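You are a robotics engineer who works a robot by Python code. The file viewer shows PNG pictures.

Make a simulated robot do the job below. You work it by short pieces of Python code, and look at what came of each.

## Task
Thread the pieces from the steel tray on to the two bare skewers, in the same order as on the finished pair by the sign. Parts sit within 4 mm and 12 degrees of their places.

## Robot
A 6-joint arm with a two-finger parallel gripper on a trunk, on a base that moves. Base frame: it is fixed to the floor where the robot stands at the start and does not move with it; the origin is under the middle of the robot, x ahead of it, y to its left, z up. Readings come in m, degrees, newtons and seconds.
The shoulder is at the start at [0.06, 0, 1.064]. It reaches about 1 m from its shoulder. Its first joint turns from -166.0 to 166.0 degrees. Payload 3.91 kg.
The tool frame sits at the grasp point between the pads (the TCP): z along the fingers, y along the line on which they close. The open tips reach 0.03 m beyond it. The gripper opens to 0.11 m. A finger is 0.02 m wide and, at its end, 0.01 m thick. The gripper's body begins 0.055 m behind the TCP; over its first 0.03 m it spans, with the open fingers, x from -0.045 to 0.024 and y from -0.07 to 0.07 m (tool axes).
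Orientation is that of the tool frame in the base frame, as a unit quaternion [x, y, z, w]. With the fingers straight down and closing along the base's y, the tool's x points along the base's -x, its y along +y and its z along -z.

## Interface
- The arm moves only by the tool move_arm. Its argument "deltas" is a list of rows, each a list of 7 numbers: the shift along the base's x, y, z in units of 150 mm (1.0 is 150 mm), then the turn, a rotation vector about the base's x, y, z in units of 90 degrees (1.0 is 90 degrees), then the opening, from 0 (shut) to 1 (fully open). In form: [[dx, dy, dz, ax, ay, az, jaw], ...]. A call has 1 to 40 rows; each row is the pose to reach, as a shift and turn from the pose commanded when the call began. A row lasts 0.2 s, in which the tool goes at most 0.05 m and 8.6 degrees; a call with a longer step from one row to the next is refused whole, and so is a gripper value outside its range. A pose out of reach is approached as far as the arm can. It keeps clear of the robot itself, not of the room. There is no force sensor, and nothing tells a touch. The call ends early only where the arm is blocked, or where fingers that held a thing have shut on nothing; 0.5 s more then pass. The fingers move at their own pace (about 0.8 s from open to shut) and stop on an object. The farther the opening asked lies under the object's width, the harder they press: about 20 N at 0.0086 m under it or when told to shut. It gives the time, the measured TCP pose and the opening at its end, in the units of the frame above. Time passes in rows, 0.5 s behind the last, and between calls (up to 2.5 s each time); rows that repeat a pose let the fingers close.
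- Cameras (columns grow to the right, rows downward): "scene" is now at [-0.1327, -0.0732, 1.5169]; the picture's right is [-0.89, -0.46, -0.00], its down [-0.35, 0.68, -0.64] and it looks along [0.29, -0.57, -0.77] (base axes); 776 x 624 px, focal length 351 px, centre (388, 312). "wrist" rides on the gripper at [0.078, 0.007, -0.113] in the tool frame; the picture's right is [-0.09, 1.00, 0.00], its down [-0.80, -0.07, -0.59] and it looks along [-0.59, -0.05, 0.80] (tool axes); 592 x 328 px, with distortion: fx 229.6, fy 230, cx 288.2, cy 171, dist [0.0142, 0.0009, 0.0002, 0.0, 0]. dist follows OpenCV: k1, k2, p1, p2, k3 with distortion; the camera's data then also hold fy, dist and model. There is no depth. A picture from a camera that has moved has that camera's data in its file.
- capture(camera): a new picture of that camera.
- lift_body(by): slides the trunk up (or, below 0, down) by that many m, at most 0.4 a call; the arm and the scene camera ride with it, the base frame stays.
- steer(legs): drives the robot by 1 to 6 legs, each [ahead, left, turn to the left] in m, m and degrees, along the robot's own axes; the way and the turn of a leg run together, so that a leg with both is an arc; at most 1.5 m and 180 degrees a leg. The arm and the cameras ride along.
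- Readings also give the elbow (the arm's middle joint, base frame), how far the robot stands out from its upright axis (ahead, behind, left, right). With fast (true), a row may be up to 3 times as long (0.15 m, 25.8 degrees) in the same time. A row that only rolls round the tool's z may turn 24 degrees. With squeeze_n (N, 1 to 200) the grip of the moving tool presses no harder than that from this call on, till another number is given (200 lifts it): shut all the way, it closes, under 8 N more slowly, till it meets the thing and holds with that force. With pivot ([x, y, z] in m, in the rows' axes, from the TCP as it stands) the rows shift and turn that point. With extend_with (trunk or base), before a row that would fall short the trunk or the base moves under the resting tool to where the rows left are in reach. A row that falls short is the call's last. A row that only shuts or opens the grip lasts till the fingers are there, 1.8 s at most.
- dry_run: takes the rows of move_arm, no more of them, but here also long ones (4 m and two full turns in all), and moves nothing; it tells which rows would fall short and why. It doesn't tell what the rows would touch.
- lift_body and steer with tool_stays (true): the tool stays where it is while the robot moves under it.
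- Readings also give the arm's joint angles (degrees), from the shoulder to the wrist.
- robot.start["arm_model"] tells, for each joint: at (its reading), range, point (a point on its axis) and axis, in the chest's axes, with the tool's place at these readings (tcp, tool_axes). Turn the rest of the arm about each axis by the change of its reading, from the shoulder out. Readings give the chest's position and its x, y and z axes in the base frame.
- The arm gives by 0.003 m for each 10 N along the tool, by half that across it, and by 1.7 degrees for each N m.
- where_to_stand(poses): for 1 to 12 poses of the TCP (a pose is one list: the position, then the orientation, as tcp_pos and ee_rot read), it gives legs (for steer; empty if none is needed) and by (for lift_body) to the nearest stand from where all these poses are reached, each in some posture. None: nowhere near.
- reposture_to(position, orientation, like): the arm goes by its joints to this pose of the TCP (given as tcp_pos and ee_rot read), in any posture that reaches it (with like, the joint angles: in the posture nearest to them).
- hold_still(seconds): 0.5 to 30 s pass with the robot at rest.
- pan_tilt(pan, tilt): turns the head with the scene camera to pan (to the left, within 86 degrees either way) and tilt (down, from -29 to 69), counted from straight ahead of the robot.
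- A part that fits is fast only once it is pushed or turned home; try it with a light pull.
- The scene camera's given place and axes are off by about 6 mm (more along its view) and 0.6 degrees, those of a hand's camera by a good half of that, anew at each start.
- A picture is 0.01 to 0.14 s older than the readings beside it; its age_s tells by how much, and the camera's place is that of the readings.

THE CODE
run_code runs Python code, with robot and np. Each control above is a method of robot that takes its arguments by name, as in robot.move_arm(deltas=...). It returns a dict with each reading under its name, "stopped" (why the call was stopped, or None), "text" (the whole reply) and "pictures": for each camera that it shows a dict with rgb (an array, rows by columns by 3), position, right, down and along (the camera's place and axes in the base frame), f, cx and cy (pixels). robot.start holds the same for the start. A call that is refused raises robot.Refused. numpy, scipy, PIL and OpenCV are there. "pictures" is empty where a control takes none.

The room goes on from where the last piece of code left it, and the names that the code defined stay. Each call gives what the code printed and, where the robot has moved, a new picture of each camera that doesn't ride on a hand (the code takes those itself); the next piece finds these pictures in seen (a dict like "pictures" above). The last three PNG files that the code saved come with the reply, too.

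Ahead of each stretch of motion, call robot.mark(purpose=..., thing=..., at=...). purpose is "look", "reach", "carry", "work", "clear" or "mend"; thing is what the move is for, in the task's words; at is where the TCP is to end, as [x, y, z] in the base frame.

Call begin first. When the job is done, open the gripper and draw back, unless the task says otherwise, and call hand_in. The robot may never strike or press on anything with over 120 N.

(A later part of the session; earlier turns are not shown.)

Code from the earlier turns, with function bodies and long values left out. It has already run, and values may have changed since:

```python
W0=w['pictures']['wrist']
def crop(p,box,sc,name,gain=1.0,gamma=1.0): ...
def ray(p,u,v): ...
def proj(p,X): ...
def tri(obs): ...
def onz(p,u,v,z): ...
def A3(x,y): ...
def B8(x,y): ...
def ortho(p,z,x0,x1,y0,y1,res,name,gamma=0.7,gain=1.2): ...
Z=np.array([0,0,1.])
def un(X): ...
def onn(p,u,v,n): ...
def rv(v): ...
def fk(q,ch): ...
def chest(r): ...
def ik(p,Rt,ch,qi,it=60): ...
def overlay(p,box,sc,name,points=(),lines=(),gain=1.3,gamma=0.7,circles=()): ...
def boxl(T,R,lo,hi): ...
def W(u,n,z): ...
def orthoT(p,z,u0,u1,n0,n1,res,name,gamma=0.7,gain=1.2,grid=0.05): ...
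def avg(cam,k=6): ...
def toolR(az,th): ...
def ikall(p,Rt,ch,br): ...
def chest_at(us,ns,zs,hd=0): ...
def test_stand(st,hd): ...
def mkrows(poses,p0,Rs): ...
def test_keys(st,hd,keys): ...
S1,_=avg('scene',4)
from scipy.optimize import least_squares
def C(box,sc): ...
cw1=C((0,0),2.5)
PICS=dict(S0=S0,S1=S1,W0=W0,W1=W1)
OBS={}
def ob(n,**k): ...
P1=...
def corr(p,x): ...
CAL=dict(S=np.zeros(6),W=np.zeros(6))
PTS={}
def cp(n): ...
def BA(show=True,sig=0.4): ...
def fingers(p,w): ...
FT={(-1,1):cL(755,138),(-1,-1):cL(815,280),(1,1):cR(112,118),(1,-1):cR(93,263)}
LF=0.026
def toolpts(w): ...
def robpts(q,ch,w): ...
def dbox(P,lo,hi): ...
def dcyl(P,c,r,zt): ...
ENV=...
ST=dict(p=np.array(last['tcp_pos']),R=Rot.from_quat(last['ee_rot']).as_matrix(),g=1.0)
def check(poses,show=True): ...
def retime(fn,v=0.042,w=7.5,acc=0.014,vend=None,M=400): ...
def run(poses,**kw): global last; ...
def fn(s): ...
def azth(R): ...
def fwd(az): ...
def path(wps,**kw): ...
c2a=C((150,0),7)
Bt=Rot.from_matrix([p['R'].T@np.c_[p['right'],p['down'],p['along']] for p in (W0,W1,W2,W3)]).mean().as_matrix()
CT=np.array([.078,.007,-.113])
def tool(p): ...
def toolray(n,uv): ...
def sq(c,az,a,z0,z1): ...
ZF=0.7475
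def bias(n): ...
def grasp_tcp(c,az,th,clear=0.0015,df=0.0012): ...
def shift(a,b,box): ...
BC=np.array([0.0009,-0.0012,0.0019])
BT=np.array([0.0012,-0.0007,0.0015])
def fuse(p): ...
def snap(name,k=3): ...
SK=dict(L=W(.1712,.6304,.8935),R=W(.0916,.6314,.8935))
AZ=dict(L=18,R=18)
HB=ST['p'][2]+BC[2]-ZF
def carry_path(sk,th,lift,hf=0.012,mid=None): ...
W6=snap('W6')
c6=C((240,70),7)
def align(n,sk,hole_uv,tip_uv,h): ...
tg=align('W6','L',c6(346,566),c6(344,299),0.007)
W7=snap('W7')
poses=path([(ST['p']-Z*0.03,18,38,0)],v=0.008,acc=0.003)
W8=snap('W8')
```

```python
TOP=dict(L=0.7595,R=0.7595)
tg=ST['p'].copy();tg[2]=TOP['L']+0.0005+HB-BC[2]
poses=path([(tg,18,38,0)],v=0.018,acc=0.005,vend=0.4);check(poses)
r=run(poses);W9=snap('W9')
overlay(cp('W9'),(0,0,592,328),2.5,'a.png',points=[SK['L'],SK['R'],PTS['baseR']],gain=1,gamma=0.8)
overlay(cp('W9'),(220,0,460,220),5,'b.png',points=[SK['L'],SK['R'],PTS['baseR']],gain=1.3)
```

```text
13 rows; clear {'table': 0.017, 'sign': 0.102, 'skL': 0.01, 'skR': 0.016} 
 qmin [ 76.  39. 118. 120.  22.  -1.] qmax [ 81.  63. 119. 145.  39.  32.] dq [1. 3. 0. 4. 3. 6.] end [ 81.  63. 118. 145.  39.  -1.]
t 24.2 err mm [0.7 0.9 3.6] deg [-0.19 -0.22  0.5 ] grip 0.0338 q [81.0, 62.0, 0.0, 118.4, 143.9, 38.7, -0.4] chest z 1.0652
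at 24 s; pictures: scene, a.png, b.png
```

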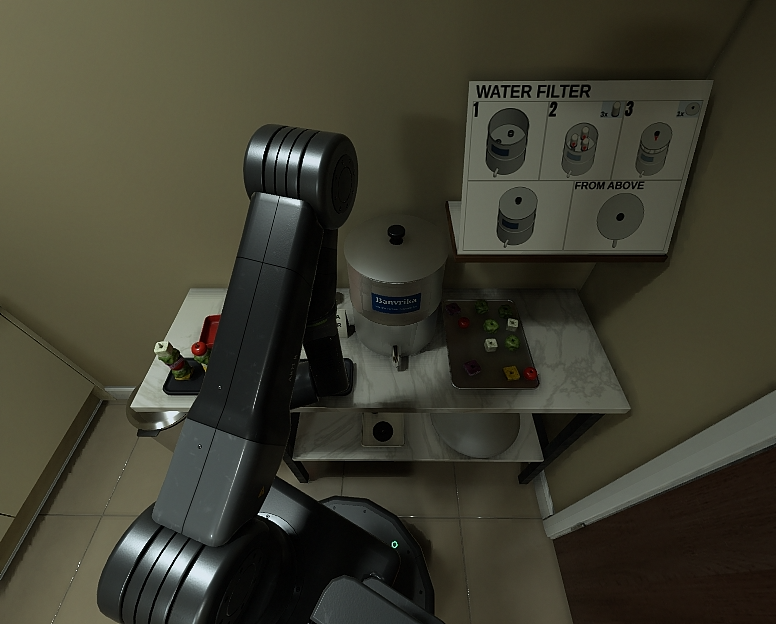

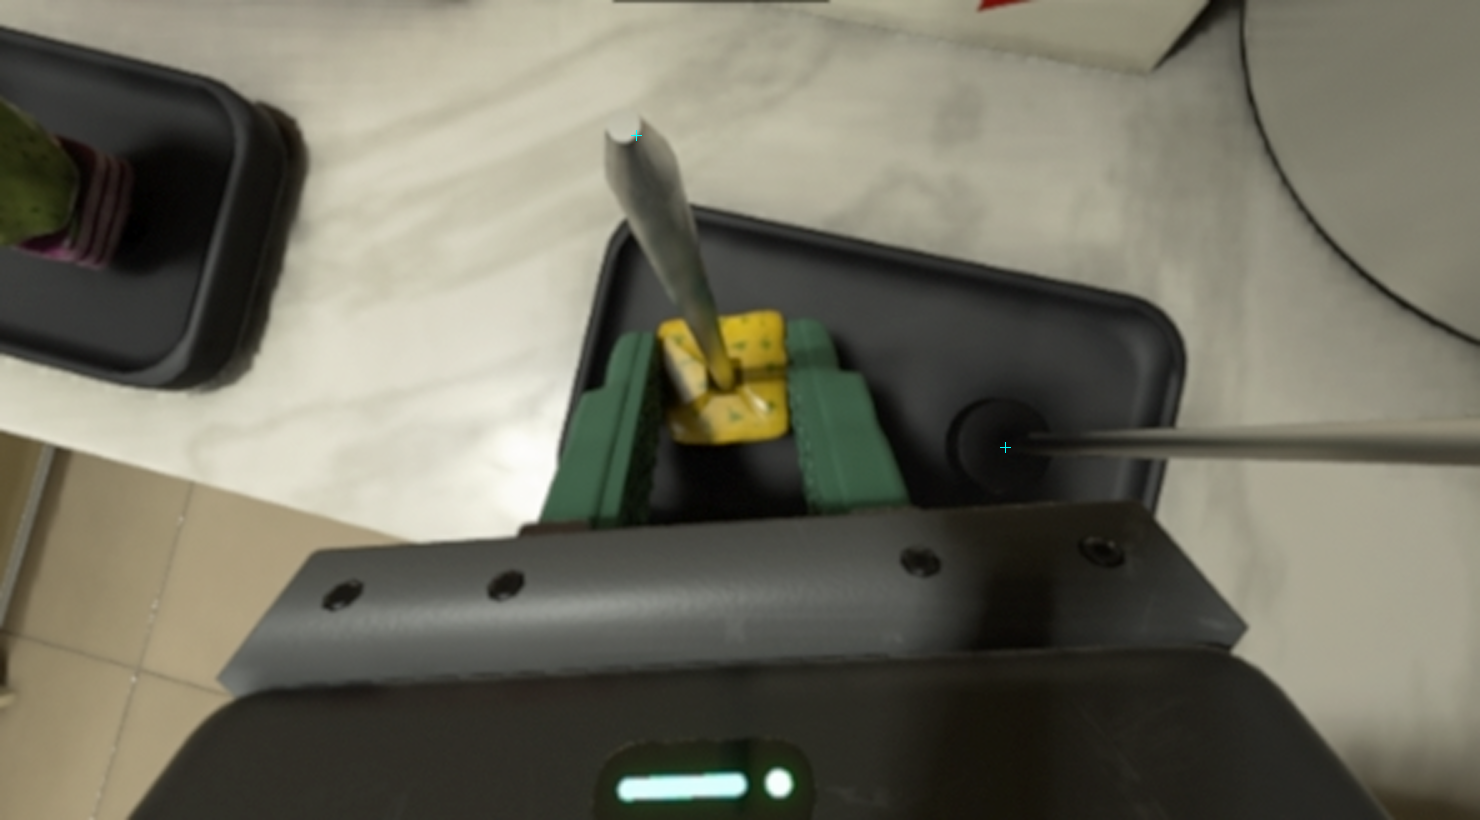

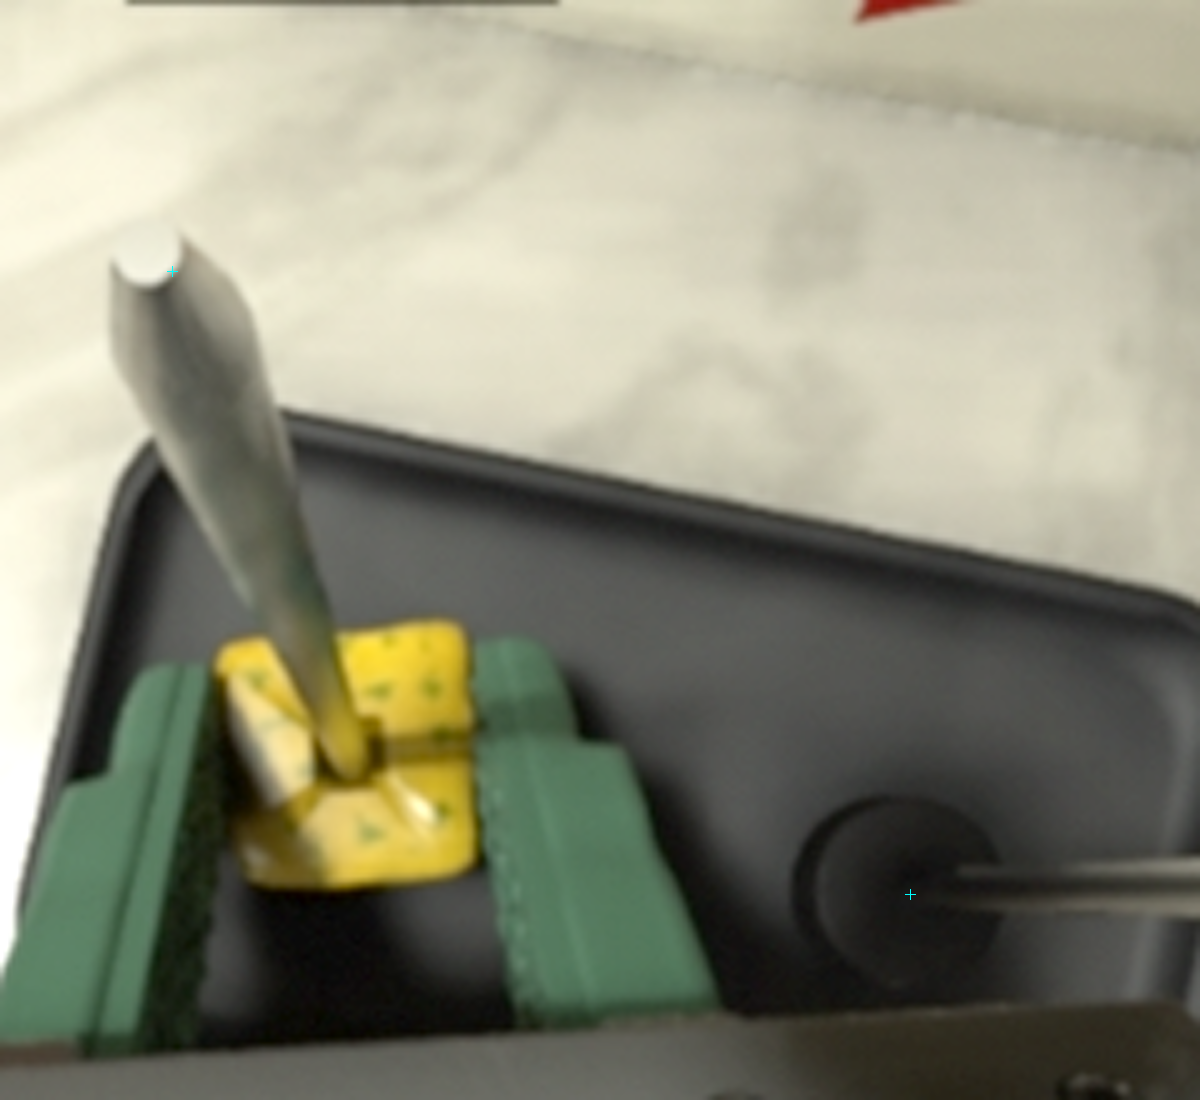

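```python
crop(W9,(360,140,440,210),12,'a.png',4,0.8)
crop(W6,(280,0,440,180),7,'b.png',1.2,0.55)
crop(W9,(0,0,140,165),7,'c.png',2,0.65)
print(shift(W8,W9,(268,155,314,178)),shift(W7,W8,(268,160,314,178)))
```

```text
[-0.6609  0.0664] [-0.2114  0.0443]
at 24 s; pictures: a.png, b.png, c.png
```

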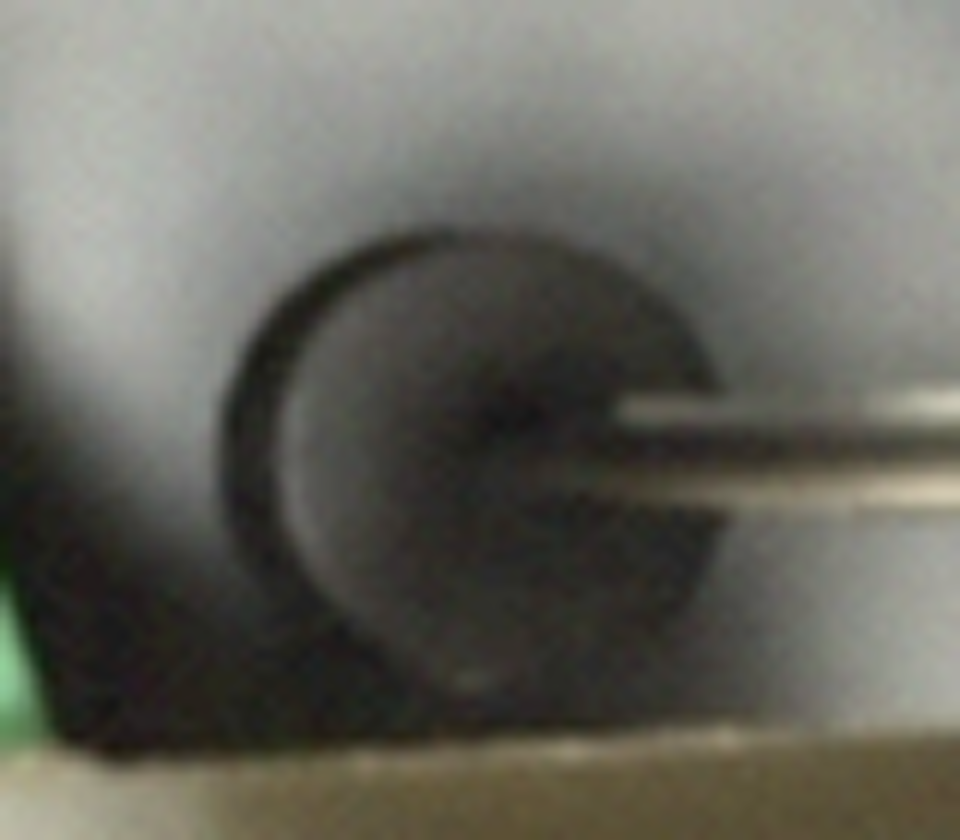

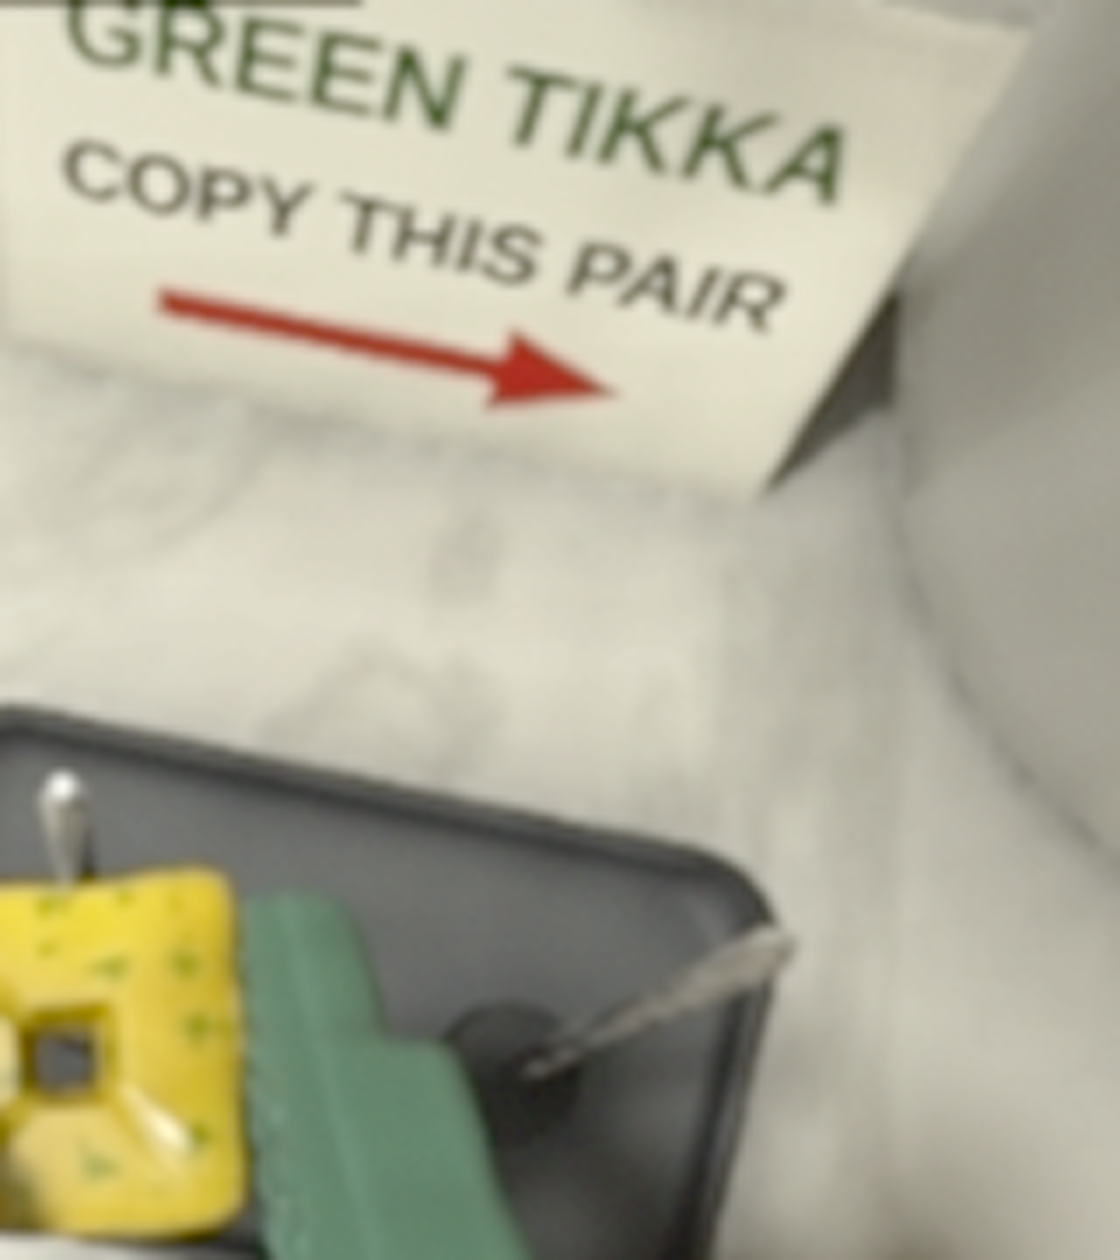

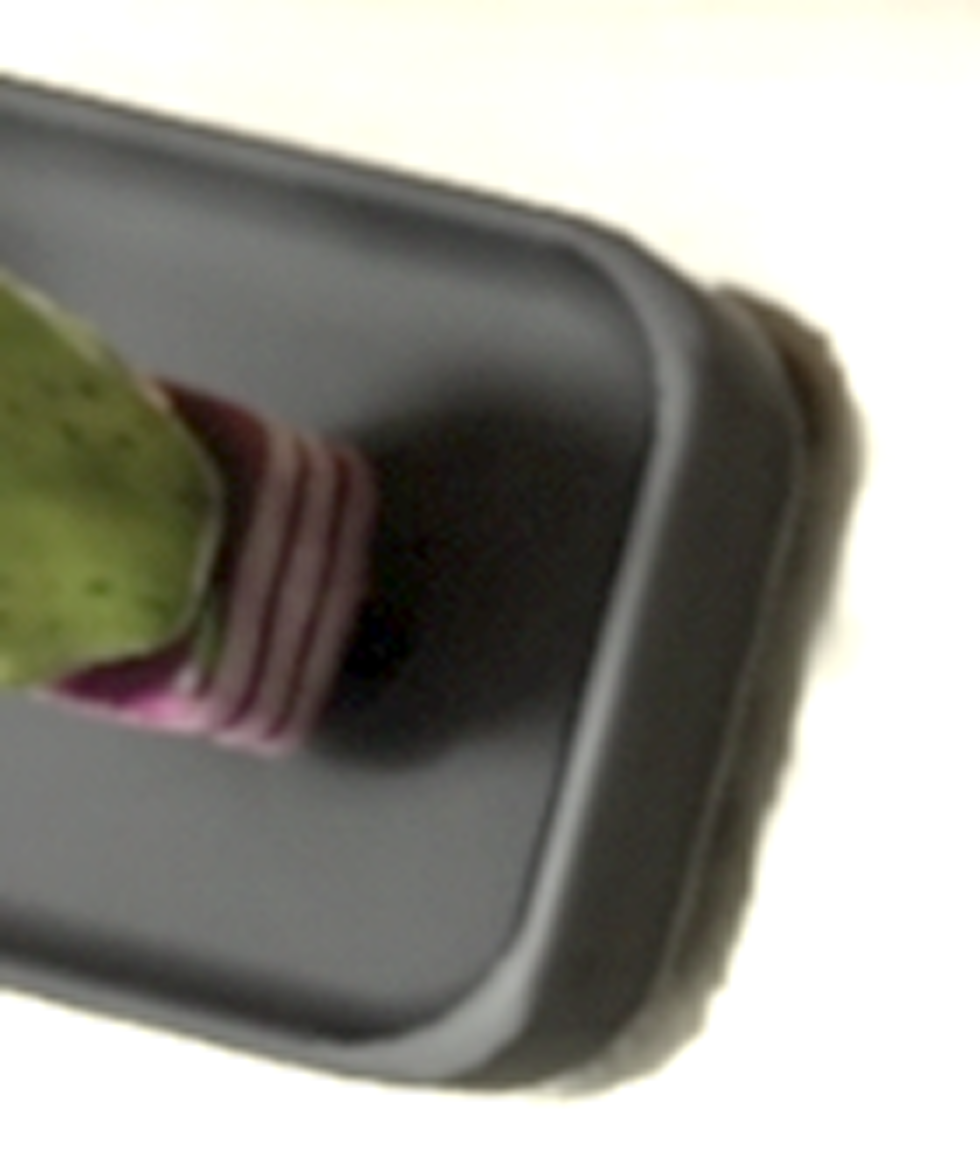

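```python
a=C((280,0),7)
for k,xy in dict(arrow=(620,395),arrowtail=(159,298),barb=(487,408),signTR=(1035,37),signBR=(757,497),tipL=(64,790),tipR=(783,941),baseR=(510,1072)).items():ob(k,W6=a(*xy))
ob('baseR',W9=C((360,140),12)(505,460));a=C((220,0),5);ob('tipL',W9=a(147,248));ob('barb',W9=a(855,23));ob('signBR',W9=cw1(1148,72))
a=C((240,70),6);ob('tipL',W8=a(290,468));ob('tipR',W8=a(1092,650));ob('signBR',W8=a(963,85))
ob('barb',W2=c2a(830,260));ob('signBR',W2=c2a(1053,362));ob('tipL',W7=C((250,110),12)(478,515))
for k,xy in dict(tom_b=(910,195),gr_b1=(1267,135),gr_m=(1131,414),gr_b2=(1463,357),pa_b=(1352,542)).items():ob(k,W4=cw1(*xy))
ob('ye_b',W4=C((220,90),8)(581,487))
def refuse_contact(p):
    t,R=tool(p['raw']);t=0.8*(p['tcp']+BT)+0.2*t
    p['position']=t+R@CT;p['right'],p['down'],p['along']=(R@Bt).T
refuse_contact(W8);refuse_contact(W9)
DP={}
def cp(n): 
    p=corr(PICS[n],CAL[n[0]]);return corr(p,DP[n]) if n in DP else p
def BA(show=True,sig=0.35):
    names=[k for k in OBS if len(OBS[k])>1 and k not in('tFR',)];pn=[n for n in PICS if any(n in OBS[k] for k in names)]
    X0=[tri([(cp(n),*uv) for n,uv in OBS[k].items()])[0] for k in names];o=12+6*len(pn)
    idx={n:[i for i,k in enumerate(names) if n in OBS[k]] for n in pn};UV={n:np.array([OBS[names[i]][n] for i in idx[n]]) for n in pn}
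    def res(x):
        X=x[o:].reshape(-1,3)
        r=[x[:3]/np.array([.004,.004,.007]),x[3:6]/np.radians(.45),x[6:9]/np.array([.0025,.0025,.002]),x[9:12]/np.radians(.3)]
        for j,n in enumerate(pn):
            d=x[12+6*j:18+6*j];r+=[d[:3]/(0.0006 if n[0]=='W' else 0.001),d[3:]/np.radians(0.12)]
            r.append(((proj(corr(corr(PICS[n],x[:6] if n[0]=='S' else x[6:12]),d),X[idx[n]])-UV[n])/sig).ravel())
        return np.concatenate(r)
    s=least_squares(res,np.r_[CAL['S'],CAL['W'],np.zeros(6*len(pn)),np.ravel(X0)],loss='soft_l1',f_scale=2,x_scale=0.003)
    CAL['S']=s.x[:6];CAL['W']=s.x[6:12]
    sd=np.sqrt(np.diag(np.linalg.inv(s.jac.T@s.jac)))
    for c,i in(('S',0),('W',6)):print(c,CAL[c][:3]*1e3,np.degrees(CAL[c][3:]),'sd',(sd[i:i+3]*1e3).round(1),np.degrees(sd[i+3:i+6]).round(2))
    for j,n in enumerate(pn):DP[n]=s.x[12+6*j:18+6*j]
    for i,k in enumerate(names):
        PTS[k]=s.x[o+3*i:o+3+3*i]
        if show:print(k,un(PTS[k]),'maxres',max(np.abs(proj(cp(n),PTS[k])[0]-uv).max() for n,uv in OBS[k].items()).round(1))
BA()
for sx in(1,-1):
    t,R=tool(W0);c=corr(W0,CAL['W']);f=lambda uv:(R.T@(ray(c,*uv)[0]-t),R.T@ray(c,*uv)[1])
    (o,d1),(o,d2)=f(FT[(-1,sx)]),f(FT[(1,sx)])
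    s=np.linalg.lstsq(np.c_[-d1,d2],np.array([0,.1102,0]),rcond=None)[0];print(sx,o+d1*s[0],o+d2*s[1])
print('cam z at pick',cp('W4')['position'][2],'now',cp('W9')['position'][2],'rise',cp('W9')['position'][2]-cp('W4')['position'][2])
L=sq(PTS['pa_b'],-17,.027,ZF,.769)+sq(PTS['on_b'],24.5,.032,ZF,.759)
overlay(cp('W4'),(330,0,592,260),4,'a.png',lines=L,gain=1.6,gamma=.6)
```

```text
S [-1.1119  1.0609 -5.3141] [-0.2487 -0.1211 -0.0249] sd [2.5 2.4 2.4] [0.16 0.16 0.13]
W [-0.1771 -1.7028  0.0109] [-0.0077 -0.0643 -0.0994] sd [0.6 0.8 1.8] [0.1  0.09 0.12]
on_b [-0.2271  0.849   0.7605] maxres 0.2
tom_b [-0.2478  0.7946  0.7698] maxres 0.4
ye_b [-0.2385  0.7332  0.7552] maxres 0.4
on_f [-0.2519  0.6577  0.7574] maxres 0.2
gr_b1 [-0.3063  0.8535  0.7694] maxres 0.3
gr_b2 [-0.3692  0.8348  0.771 ] maxres 0.7
gr_m [-0.3202  0.7817  0.7716] maxres 0.3
gr_f [-0.3661  0.7282  0.7708] maxres 0.1
pa_b [-0.3777  0.7881  0.7686] maxres 0.6
pa_f [-0.3079  0.7211  0.7684] maxres 0.3
ye_f [-0.3453  0.6412  0.7568] maxres 0.3
tom_f [-0.39    0.6367  0.7695] maxres 0.2
tipL [0.1711 0.6299 0.8935] maxres 0.5
baseL [0.1704 0.6298 0.7601] maxres 0.9
baseR [0.0907 0.6307 0.7613] maxres 0.4
arrow [0.103  0.7598 0.762 ] maxres 0.6
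arrowtail [0.1928 0.7586 0.7618] maxres 0.4
signTL [0.2254 0.7783 0.8335] maxres 0.4
signTR [0.07   0.7799 0.835 ] maxres 0.4
refLtop [0.4535 0.6306 0.8845] maxres 0.2
refRtop [0.3739 0.6309 0.8846] maxres 0.4
ledgeFLb [-0.1793  0.741   1.0297] maxres 0.2
boardBL [-0.1822  0.7426  1.0493] maxres 0.2
boardTL [-0.1822  0.8926  1.3089] maxres 0.3
boardTR [-0.6054  0.8998  1.308 ] maxres 0.0
knob [-0.0592  0.8013  1.0641] maxres 0.0
tBR [-0.6174  0.9459  0.7366] maxres 0.4
tipR [0.0916 0.6314 0.8949] maxres 0.5
barb [0.1261 0.7569 0.7522] maxres 0.3
signBR [0.069  0.7565 0.7426] maxres 0.2
1 [ 0.0113 -0.0546  0.0247] [0.0113 0.0556 0.0247]
-1 [-0.0086 -0.0538  0.0259] [-0.0078  0.0564  0.0265]
cam z at pick 0.9124913084327192 now 0.9275814012622512 rise 0.015090092829531998
at 24 s; pictures: a.png
```

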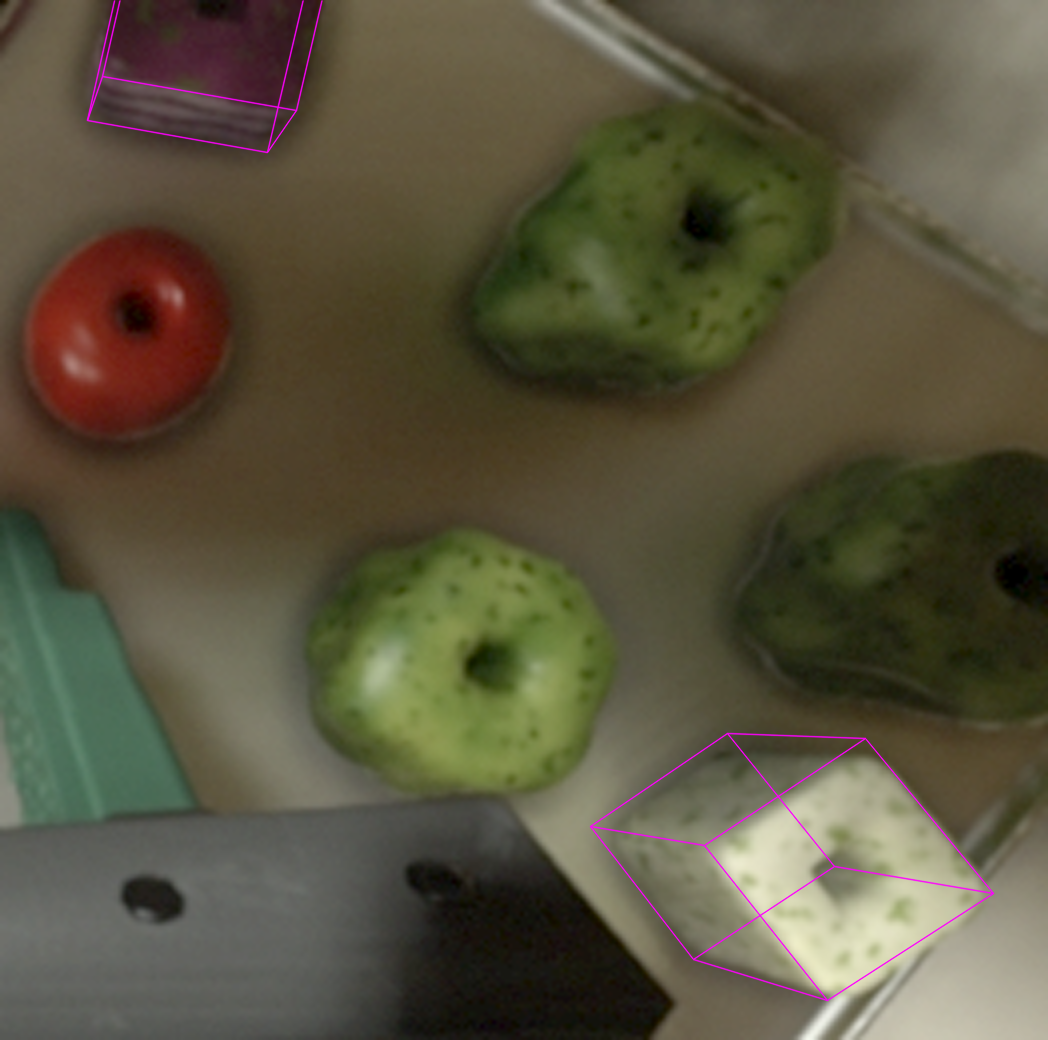

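```python
ZF=0.747;TOP=dict(L=0.762,R=0.762);SK=dict(L=PTS['tipL'].copy(),R=PTS['tipR'].copy());SK['L'][2]=SK['R'][2]=0.894
TIPLO=np.array([-.0082,.001,.0262])
def toolpts(w):
    P=[]
    for s in(-1,1):
        for z in(LF,0.021,0.016,0.011,0.005,-.002,-.01,-0.02,-.035,-0.05):
            for x in(-.0085,-.002,.005,.0115):
                for t in(0,.5,1):P.append((x,.001+s*(w/2+t*(0.01 if z>0.006 else 0.017)),z,0))
    hw=max(0.056,w/2+0.016)
    for y in np.linspace(-hw,hw,13):
        for z in(-.055,-.08,-.105):
            for x in(-.045,-.024,0,.012,.024):P.append((x,y,z,0))
    P+=[(0.085,0.007,-0.123,0.024),(0.05,0.005,-0.125,0.015),(0,0,-.125,.038),(0,0,-.16,.042),(0,0,-.205,.052)]
    return np.array(P)
DIM=dict(ye=(.034,.010),on=(.032,.012),pa=(.027,.022),gr=(.039,.027),tom=(.029,.025))
YAW=dict(on_b=24.5,on_f=22,ye_f=11,pa_f=3,pa_b=-17)
def piece_env(k):
    ty=k.split('_')[0];a,h=DIM[ty]
    def f(P):
        c=un(PTS[k])
        if k not in YAW:return dcyl(P,c,a/2,ZF+h)
        t=np.radians(YAW[k]);d=P[:,:2]-c[:2]
        return dbox(np.c_[d@[np.cos(t),-np.sin(t)],d@[np.sin(t),np.cos(t)],P[:,2]],(-a/2,-a/2,.7),(a/2,a/2,ZF+h))
    return f
for k in P1:
    if k!='ye_b':ENV[k]=piece_env(k)
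ENV['rim']=lambda P:np.min([dbox(P,(-.406,.6,.7),(-.402,.885,.758)),dbox(P,(-.202,.6,.7),(-.198,.885,.758)),dbox(P,(-.406,.879,.7),(-.198,.885,.758)),dbox(P,(-.406,.597,.7),(-.198,.603,.758))],axis=0)
ENV['stackL']=lambda P:dcyl(P,un(SK['L']),.022,TOP['L']);ENV['stackR']=lambda P:dcyl(P,un(SK['R']),.022,TOP['R'])
def leave_path(sk,k,az,th,g,gopen,up=0.055,back=0.025,mid=None):
    a0,t0=azth(ST['R']);p0=ST['p'];z=max(p0[2]+0.03,0.85)
    v=grasp_tcp(PTS[k],az,th)-BC+Z*up-fwd(az)*back
    w=[(p0-fwd(a0)*0.035+Z*0.018,a0,t0,gopen),(W(un(p0)[0]-0.05,0.552,(z+p0[2]+.03)/2),a0+1,t0,gopen),(W(-0.13,0.575,(z+0.86)/2),(a0*2+az)/3,(t0+th)/2,g)]+(mid or [])+[(v,az,th,g)]
    g0=ST['g'];ST['g']=gopen;P=path(w,v=0.042,acc=0.011);ST['g']=g0
    return [(p0.copy(),ST['R'].copy(),gopen)]+P
def safe(poses,lim=0.008,skip=()):
    m,Q=check(poses);d=robot.dry_run(deltas=mkrows(poses,ST['p'],ST['R']))['text']
    bad={k:v for k,v in m.items() if v<lim and k not in skip}
    ok=d.startswith('every') and not bad
    if not ok:print('NOT RUN',d,bad)
    return ok
TOP['L']+=0.010
poses=leave_path('L','gr_f',30,38,0.46,0.46)
if safe(poses,skip=('stackL',)):
    robot.mark(purpose='clear',thing='yellow pepper piece on the left skewer',at=list(map(float,ST['p'])))
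    run(poses[:1]);W10=snap('W10')
    robot.mark(purpose='reach',thing='green piece on the steel tray',at=list(map(float,grasp_tcp(PTS['gr_f'],30,38,.004)-BC)))
    run(poses[1:]);W11=snap('W11')
    overlay(cp('W10'),(220,0,460,220),4,'a.png',points=[SK['L'],PTS['baseR']])
    overlay(cp('W11'),(0,0,592,328),2.5,'b.png',points=[PTS[k] for k in P1],gain=1.1)
```

```text
20 rows; clear {'filter': 0.094, 'tap': 0.047, 'ledge': 0.043, 'wall': 0.111, 'table': 0.018, 'sign': 0.098, 'skL': 0.02, 'skR': 0.016, 'on_f': 0.058, 'gr_b2': 0.094, 'gr_m': 0.074, 'gr_f': 0.032, 'pa_b': 0.06, 'pa_f': 0.048, 'ye_f': 0.052, 'tom_f': 0.057, 'rim': 0.044, 'stackL': 0.001, 'stackR': 0.018} 
 qmin [81. 48. 36. 41. 33. -5.] qmax [118.  77. 126. 145.  69.  79.] dq [ 7.  4.  9. 14.  4. 12.] end [118.  77.  36.  41.  69.  79.]
t 25.1 err mm [1.  1.4 0.6] deg [ 0.26 -0.1   0.22] grip 0.0506 q [80.9, 62.3, 0.0, 118.1, 143.8, 38.2, -0.1] chest z 1.064
t 29.5 err mm [ 0.1  0.6 -0. ] deg [-0.1  -0.02  0.06] grip 0.0506 q [118.2, 75.9, 0.0, 37.1, 41.0, 69.0, 78.7] chest z 1.0652
at 30 s; pictures: scene, a.png, b.png
```

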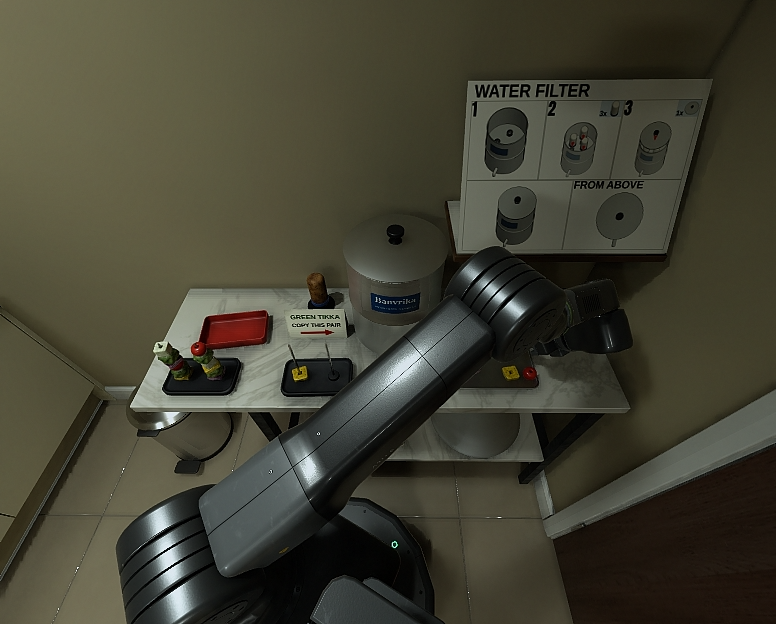

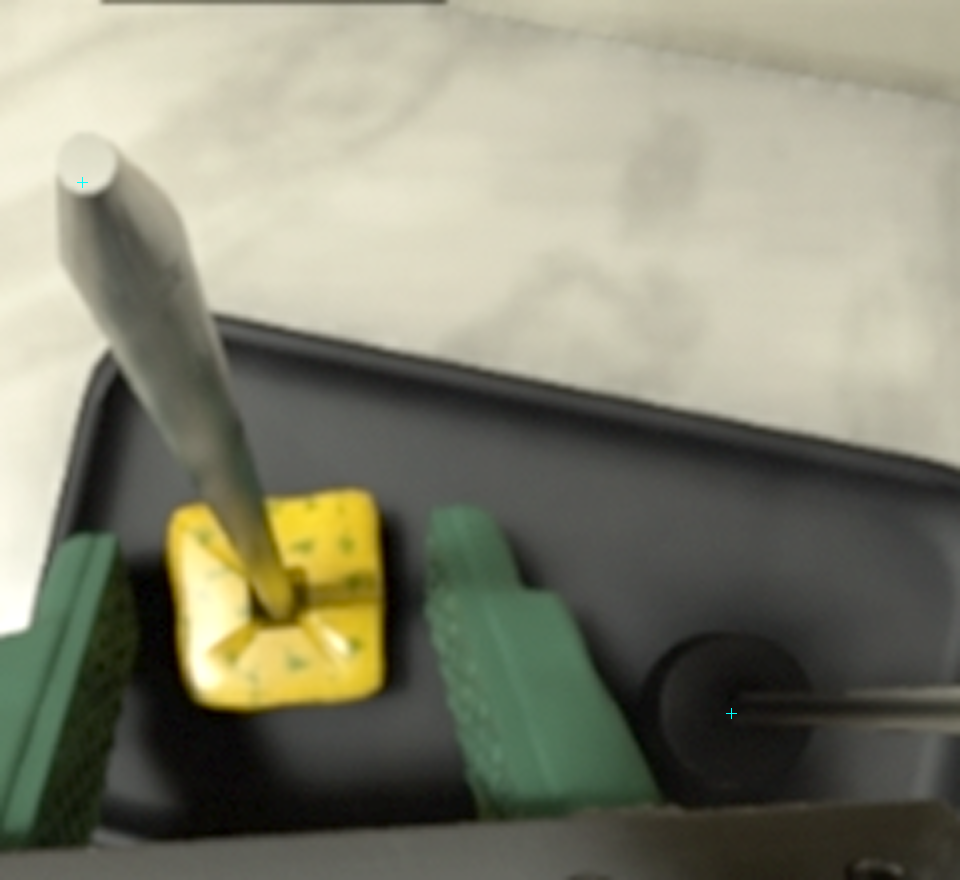

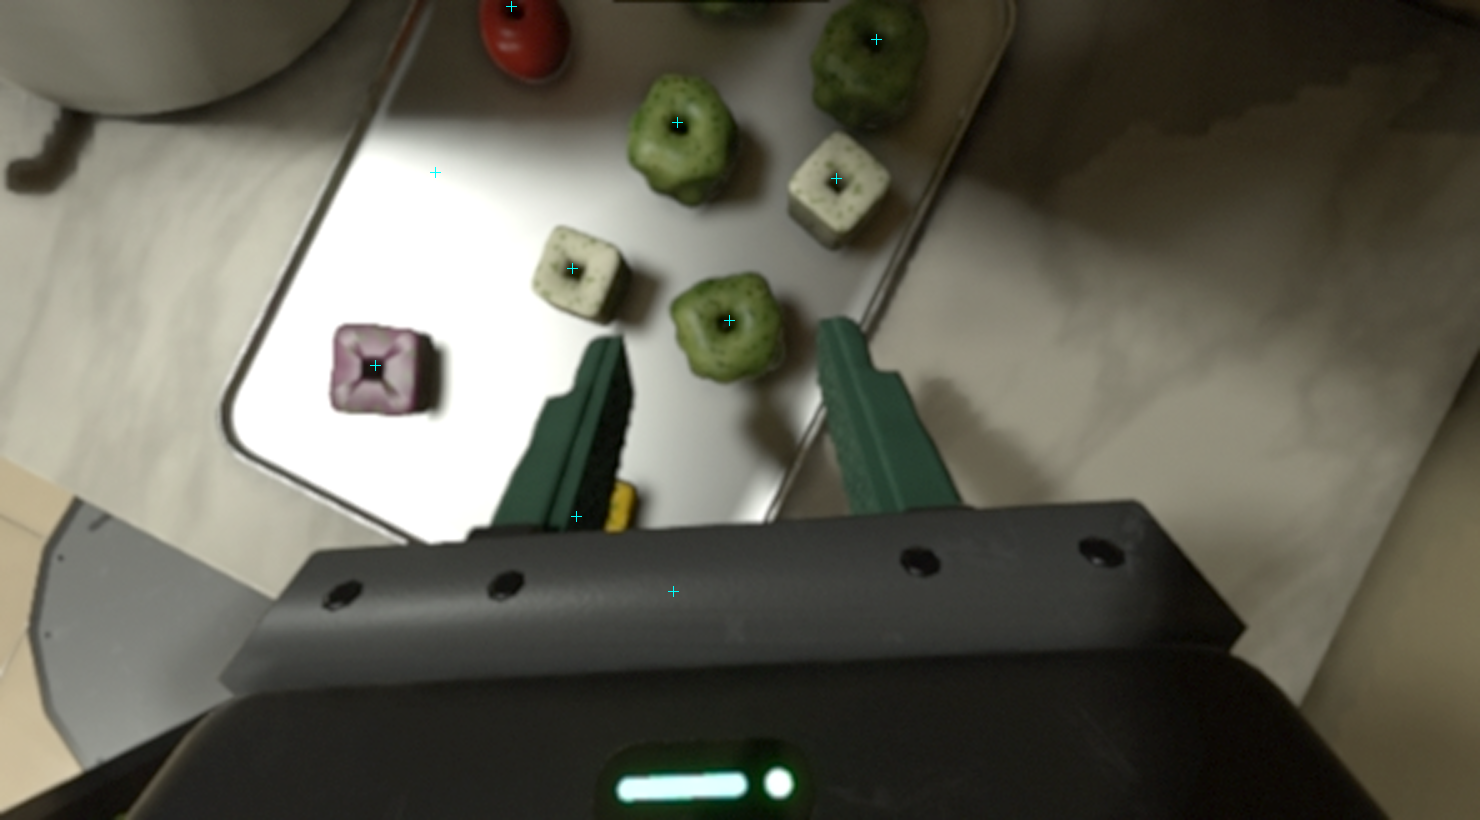

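```python
def scene(name):
    p,_=avg('scene',3);PICS[name]=p
    # register on the finished pair and the red dish, which do not move
    return p
S2=scene('S2')
sh=shift(S1,S2,(150,338,245,400));print(sh)
def regS(p):
    sh=shift(S1,p,(150,338,245,400));q=dict(cp('S1'));q['rgb']=p['rgb'];q['cx']=q['cx']+sh[0];q['cy']=q['cy']+sh[1];return q
overlay(regS(S2),(145,330,365,402),7,'a.png',points=[SK['L'],SK['R'],PTS['baseR']],lines=sq(SK['L'],18,.034,.762,.772)+sq(PTS['refLtop'],0,.034,.762,.772))
orthoT(cp('W11'),.762,-.42,-.22,.62,.86,.00025,'b.png',.7,1.1,grid=0.02)
print(un(onz(cp('W11'),*cw1(728,323),.771)),un(PTS['gr_f']))
```

```text
[-0.7538  0.254 ]
[-0.3665  0.7271  0.771 ] [-0.3661  0.7282  0.7708]
at 30 s; pictures: a.png, b.png
```

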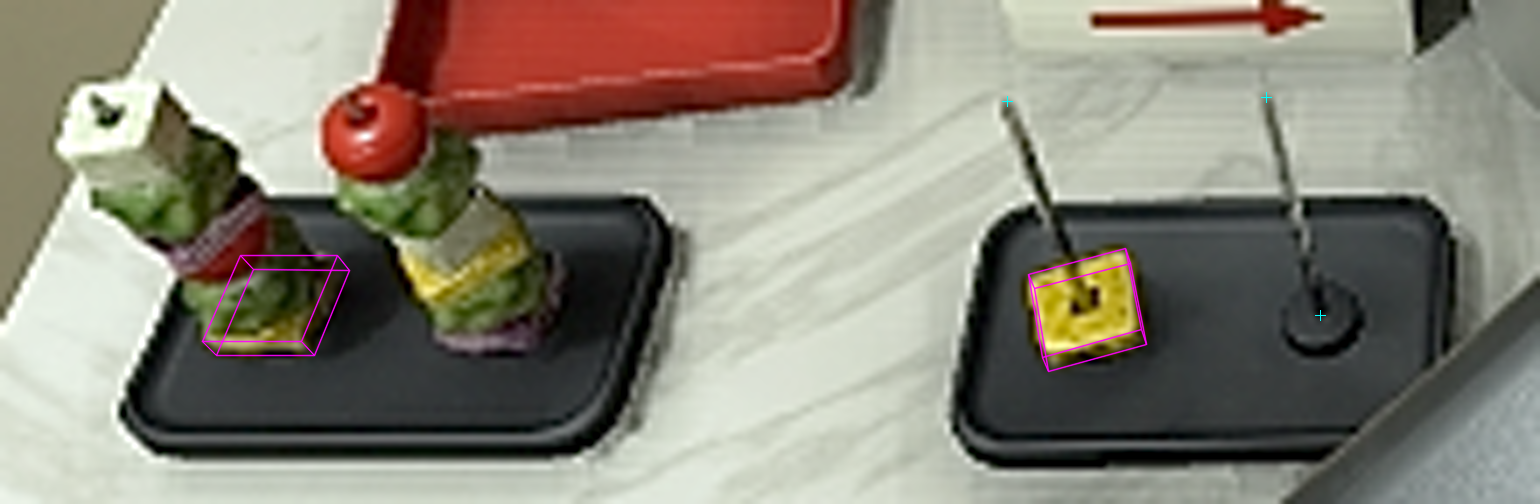

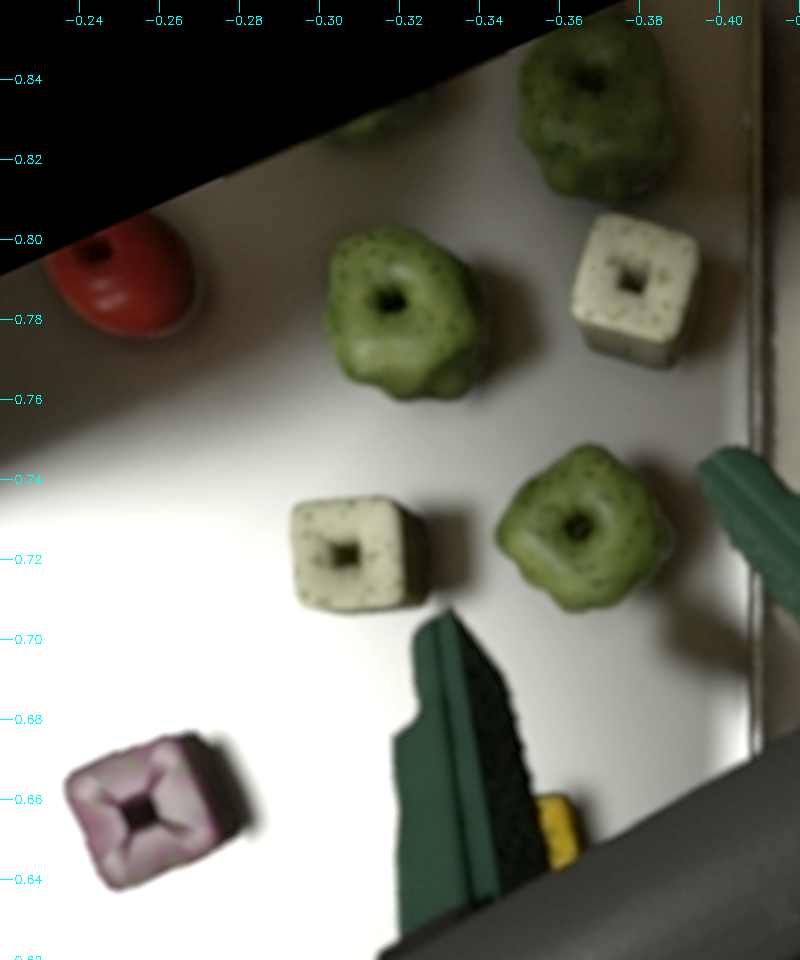

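```python
def pick_path(c,az,th,clear,df,g,near=0.025):
    gp=grasp_tcp(c,az,th,clear,df)-BC
    return path([(gp+Z*near-fwd(az)*0.004,az,th,g),(gp,az,th,g)],v=0.022,acc=0.007,vend=0.6)
def pick(k,c,az,th,clear,df,g,name,lim=0.003,close=True):
    global HB
    PTS[k]=c;poses=pick_path(c,az,th,clear,df,g)
    if safe(poses,lim):
        run(poses+([(poses[-1][0],poses[-1][1],0.0)] if close else []),squeeze_n=10)
        HB=ST['p'][2]+BC[2]-ZF;p=snap(name);ENV.pop(k)
        overlay(cp(name),(190,60,400,220),6,'a.png',points=[c]);return True
pick('gr_f',W(-.3663,.7275,.771),42,38,.003,.002,0.46,'W12')
```

```text
7 rows; clear {'ledge': 0.03, 'wall': 0.097, 'table': 0.006, 'tom_b': 0.103, 'on_f': 0.078, 'gr_b1': 0.102, 'gr_b2': 0.057, 'gr_m': 0.044, 'gr_f': 0.005, 'pa_b': 0.012, 'pa_f': 0.01, 'ye_f': 0.027, 'tom_f': 0.017, 'rim': 0.002} 
 qmin [116.  76.  25.  39.  69.  73.] qmax [118.  86.  37.  41.  78.  79.] dq [1. 3. 5. 1. 4. 2.] end [116.  86.  25.  39.  77.  73.]
NOT RUN every row is in reach {'rim': np.float64(0.002268942433958088)}
at 30 s; pictures: scene
```

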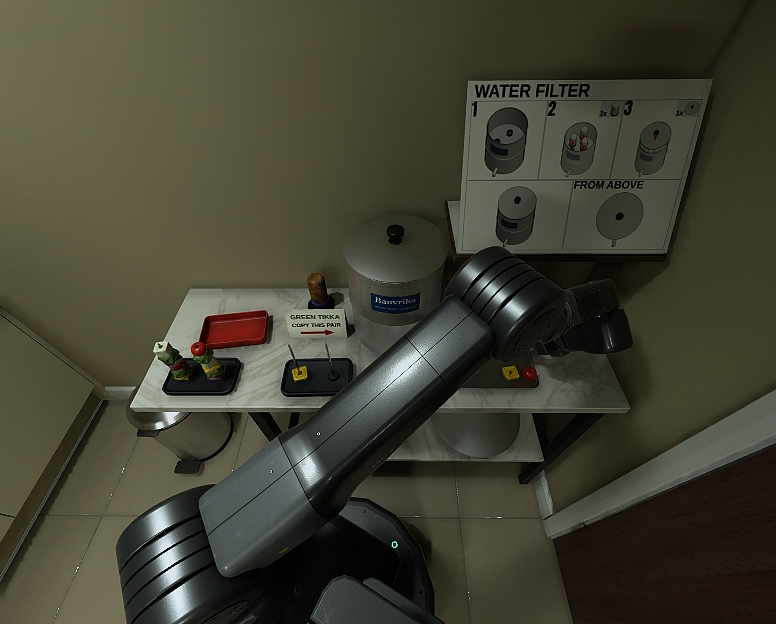

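```python
ENV['rim']=lambda P:np.min([dbox(P,(-.412,.6,.7),(-.405,.89,.754)),dbox(P,(-.201,.6,.7),(-.195,.89,.754)),dbox(P,(-.412,.881,.7),(-.195,.89,.754)),dbox(P,(-.412,.597,.7),(-.195,.606,.754))],axis=0)
pick('gr_f',W(-.3663,.7275,.771),42,38,.003,.002,0.46,'W12')
```

```text
7 rows; clear {'ledge': 0.03, 'wall': 0.097, 'table': 0.006, 'tom_b': 0.103, 'on_f': 0.078, 'gr_b1': 0.102, 'gr_b2': 0.057, 'gr_m': 0.044, 'gr_f': 0.005, 'pa_b': 0.012, 'pa_f': 0.01, 'ye_f': 0.027, 'tom_f': 0.017, 'rim': 0.007} 
 qmin [116.  76.  25.  39.  69.  73.] qmax [118.  86.  37.  41.  78.  79.] dq [1. 3. 5. 1. 4. 2.] end [116.  86.  25.  39.  77.  73.]
t 32.5 err mm [-1.9  0.5  0.1] deg [ 0.15  0.17 -0.06] grip 0.0357 q [116.3, 85.4, 0.0, 25.0, 38.7, 77.2, 73.0] chest z 1.0652
at 33 s; pictures: scene, a.png
```

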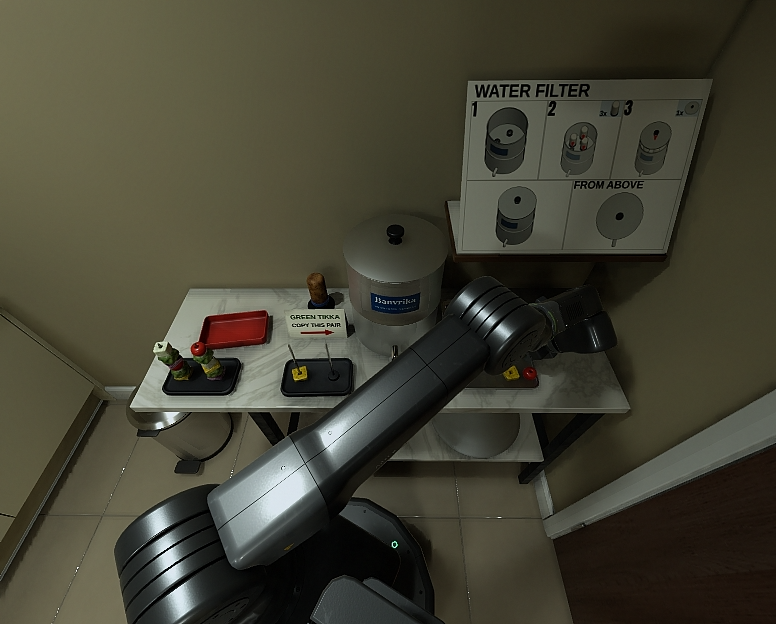

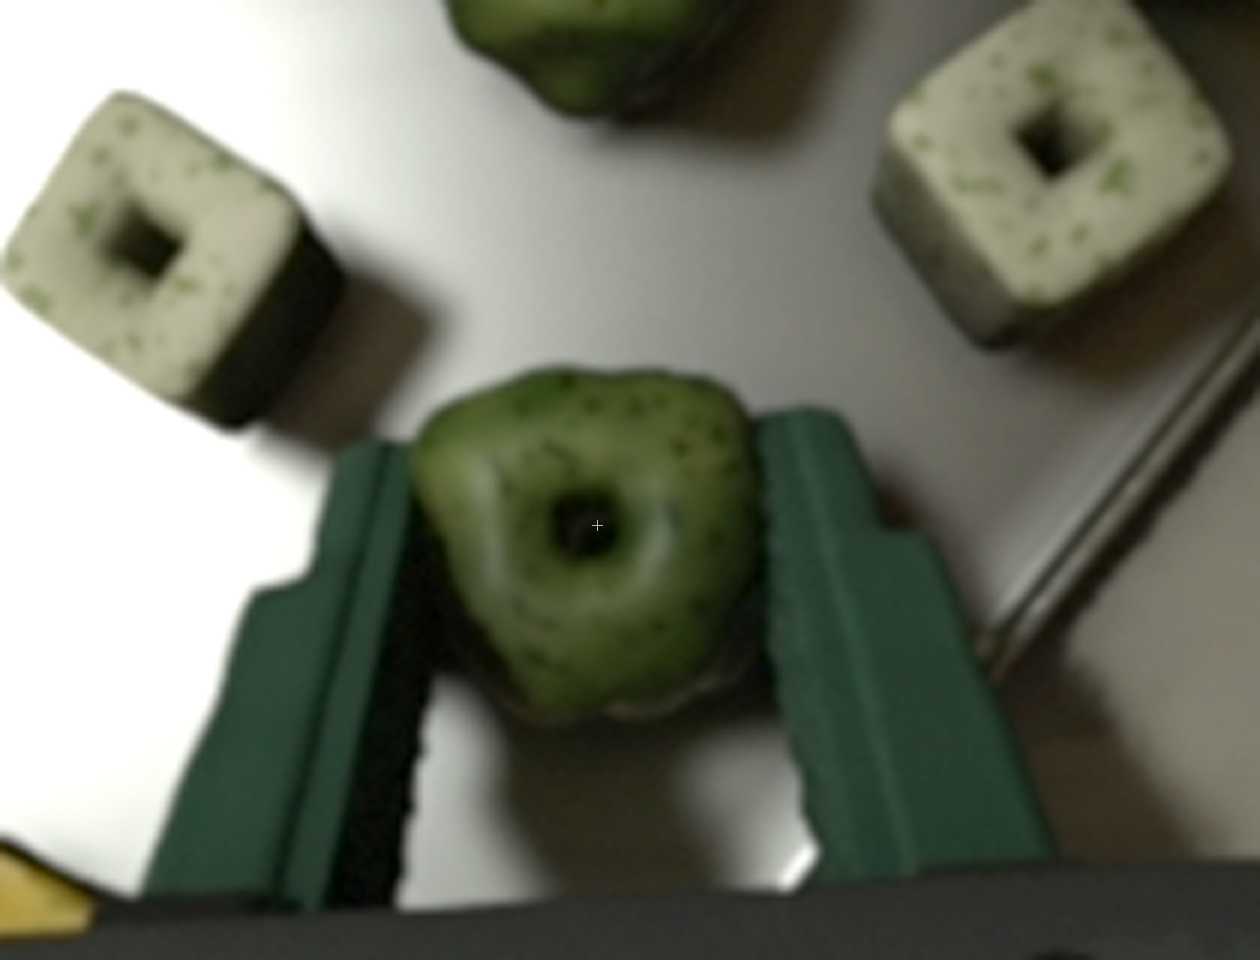

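```python
NAME=dict(ye='yellow pepper piece',on='onion piece',pa='paneer piece',gr='green piece',tom='tomato');SIDE=dict(L='left',R='right')
cz=C((250,85),10)
def carry(ty,sk,th,lift,mid,name,hf=0.012,lim=0.004):
    poses=carry_path(sk,th,lift,hf,mid)
    if safe(poses,lim):
        at=SK[sk]-fwd(AZ[sk])*hf;at[2]=TOP[sk]+HB
        robot.mark(purpose='carry',thing=f'{NAME[ty]} on to the {SIDE[sk]} skewer',at=list(map(float,at-BC)))
        run(poses);p=snap(name)
        overlay(cp(name),(250,85,335,185),10,'b.png',gain=1.3,gamma=.65)
        overlay(cp(name),(0,0,592,328),2,'a.png',points=[SK['L'],SK['R'],PTS['baseR'],PTS['arrow']],gain=1,gamma=0.8)
        print('tip expected',((proj(cp(name),SK[sk])-(250,85)+.5)*10-.5).round())
carry('gr','L',38,0.04,[(W(-0.31,0.665,0.86),38,38,0)],'W13')
```

```text
20 rows; clear {'filter': 0.065, 'tap': 0.067, 'ledge': 0.027, 'wall': 0.097, 'table': 0.013, 'skL': 0.033, 'skR': 0.029, 'tom_b': 0.105, 'on_f': 0.076, 'gr_b1': 0.104, 'gr_b2': 0.063, 'gr_m': 0.042, 'pa_b': 0.02, 'pa_f': 0.019, 'ye_f': 0.035, 'tom_f': 0.024, 'rim': 0.015} 
 qmin [76. 29. 25. 39. 19. 49.] qmax [117.  85. 122. 105.  79.  74.] dq [ 6.  6. 11.  8.  5.  4.] end [ 76.  29. 122. 105.  19.  49.]
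t 37.2 err mm [ 2.1 -0.4  0.5] deg [0.1  0.07 0.09] grip 0.0357 q [76.0, 29.1, 0.0, 121.7, 103.3, 19.0, 50.4] chest z 1.0639
tip expected [[395. 289.]]
at 37 s; pictures: scene, b.png, a.png
```

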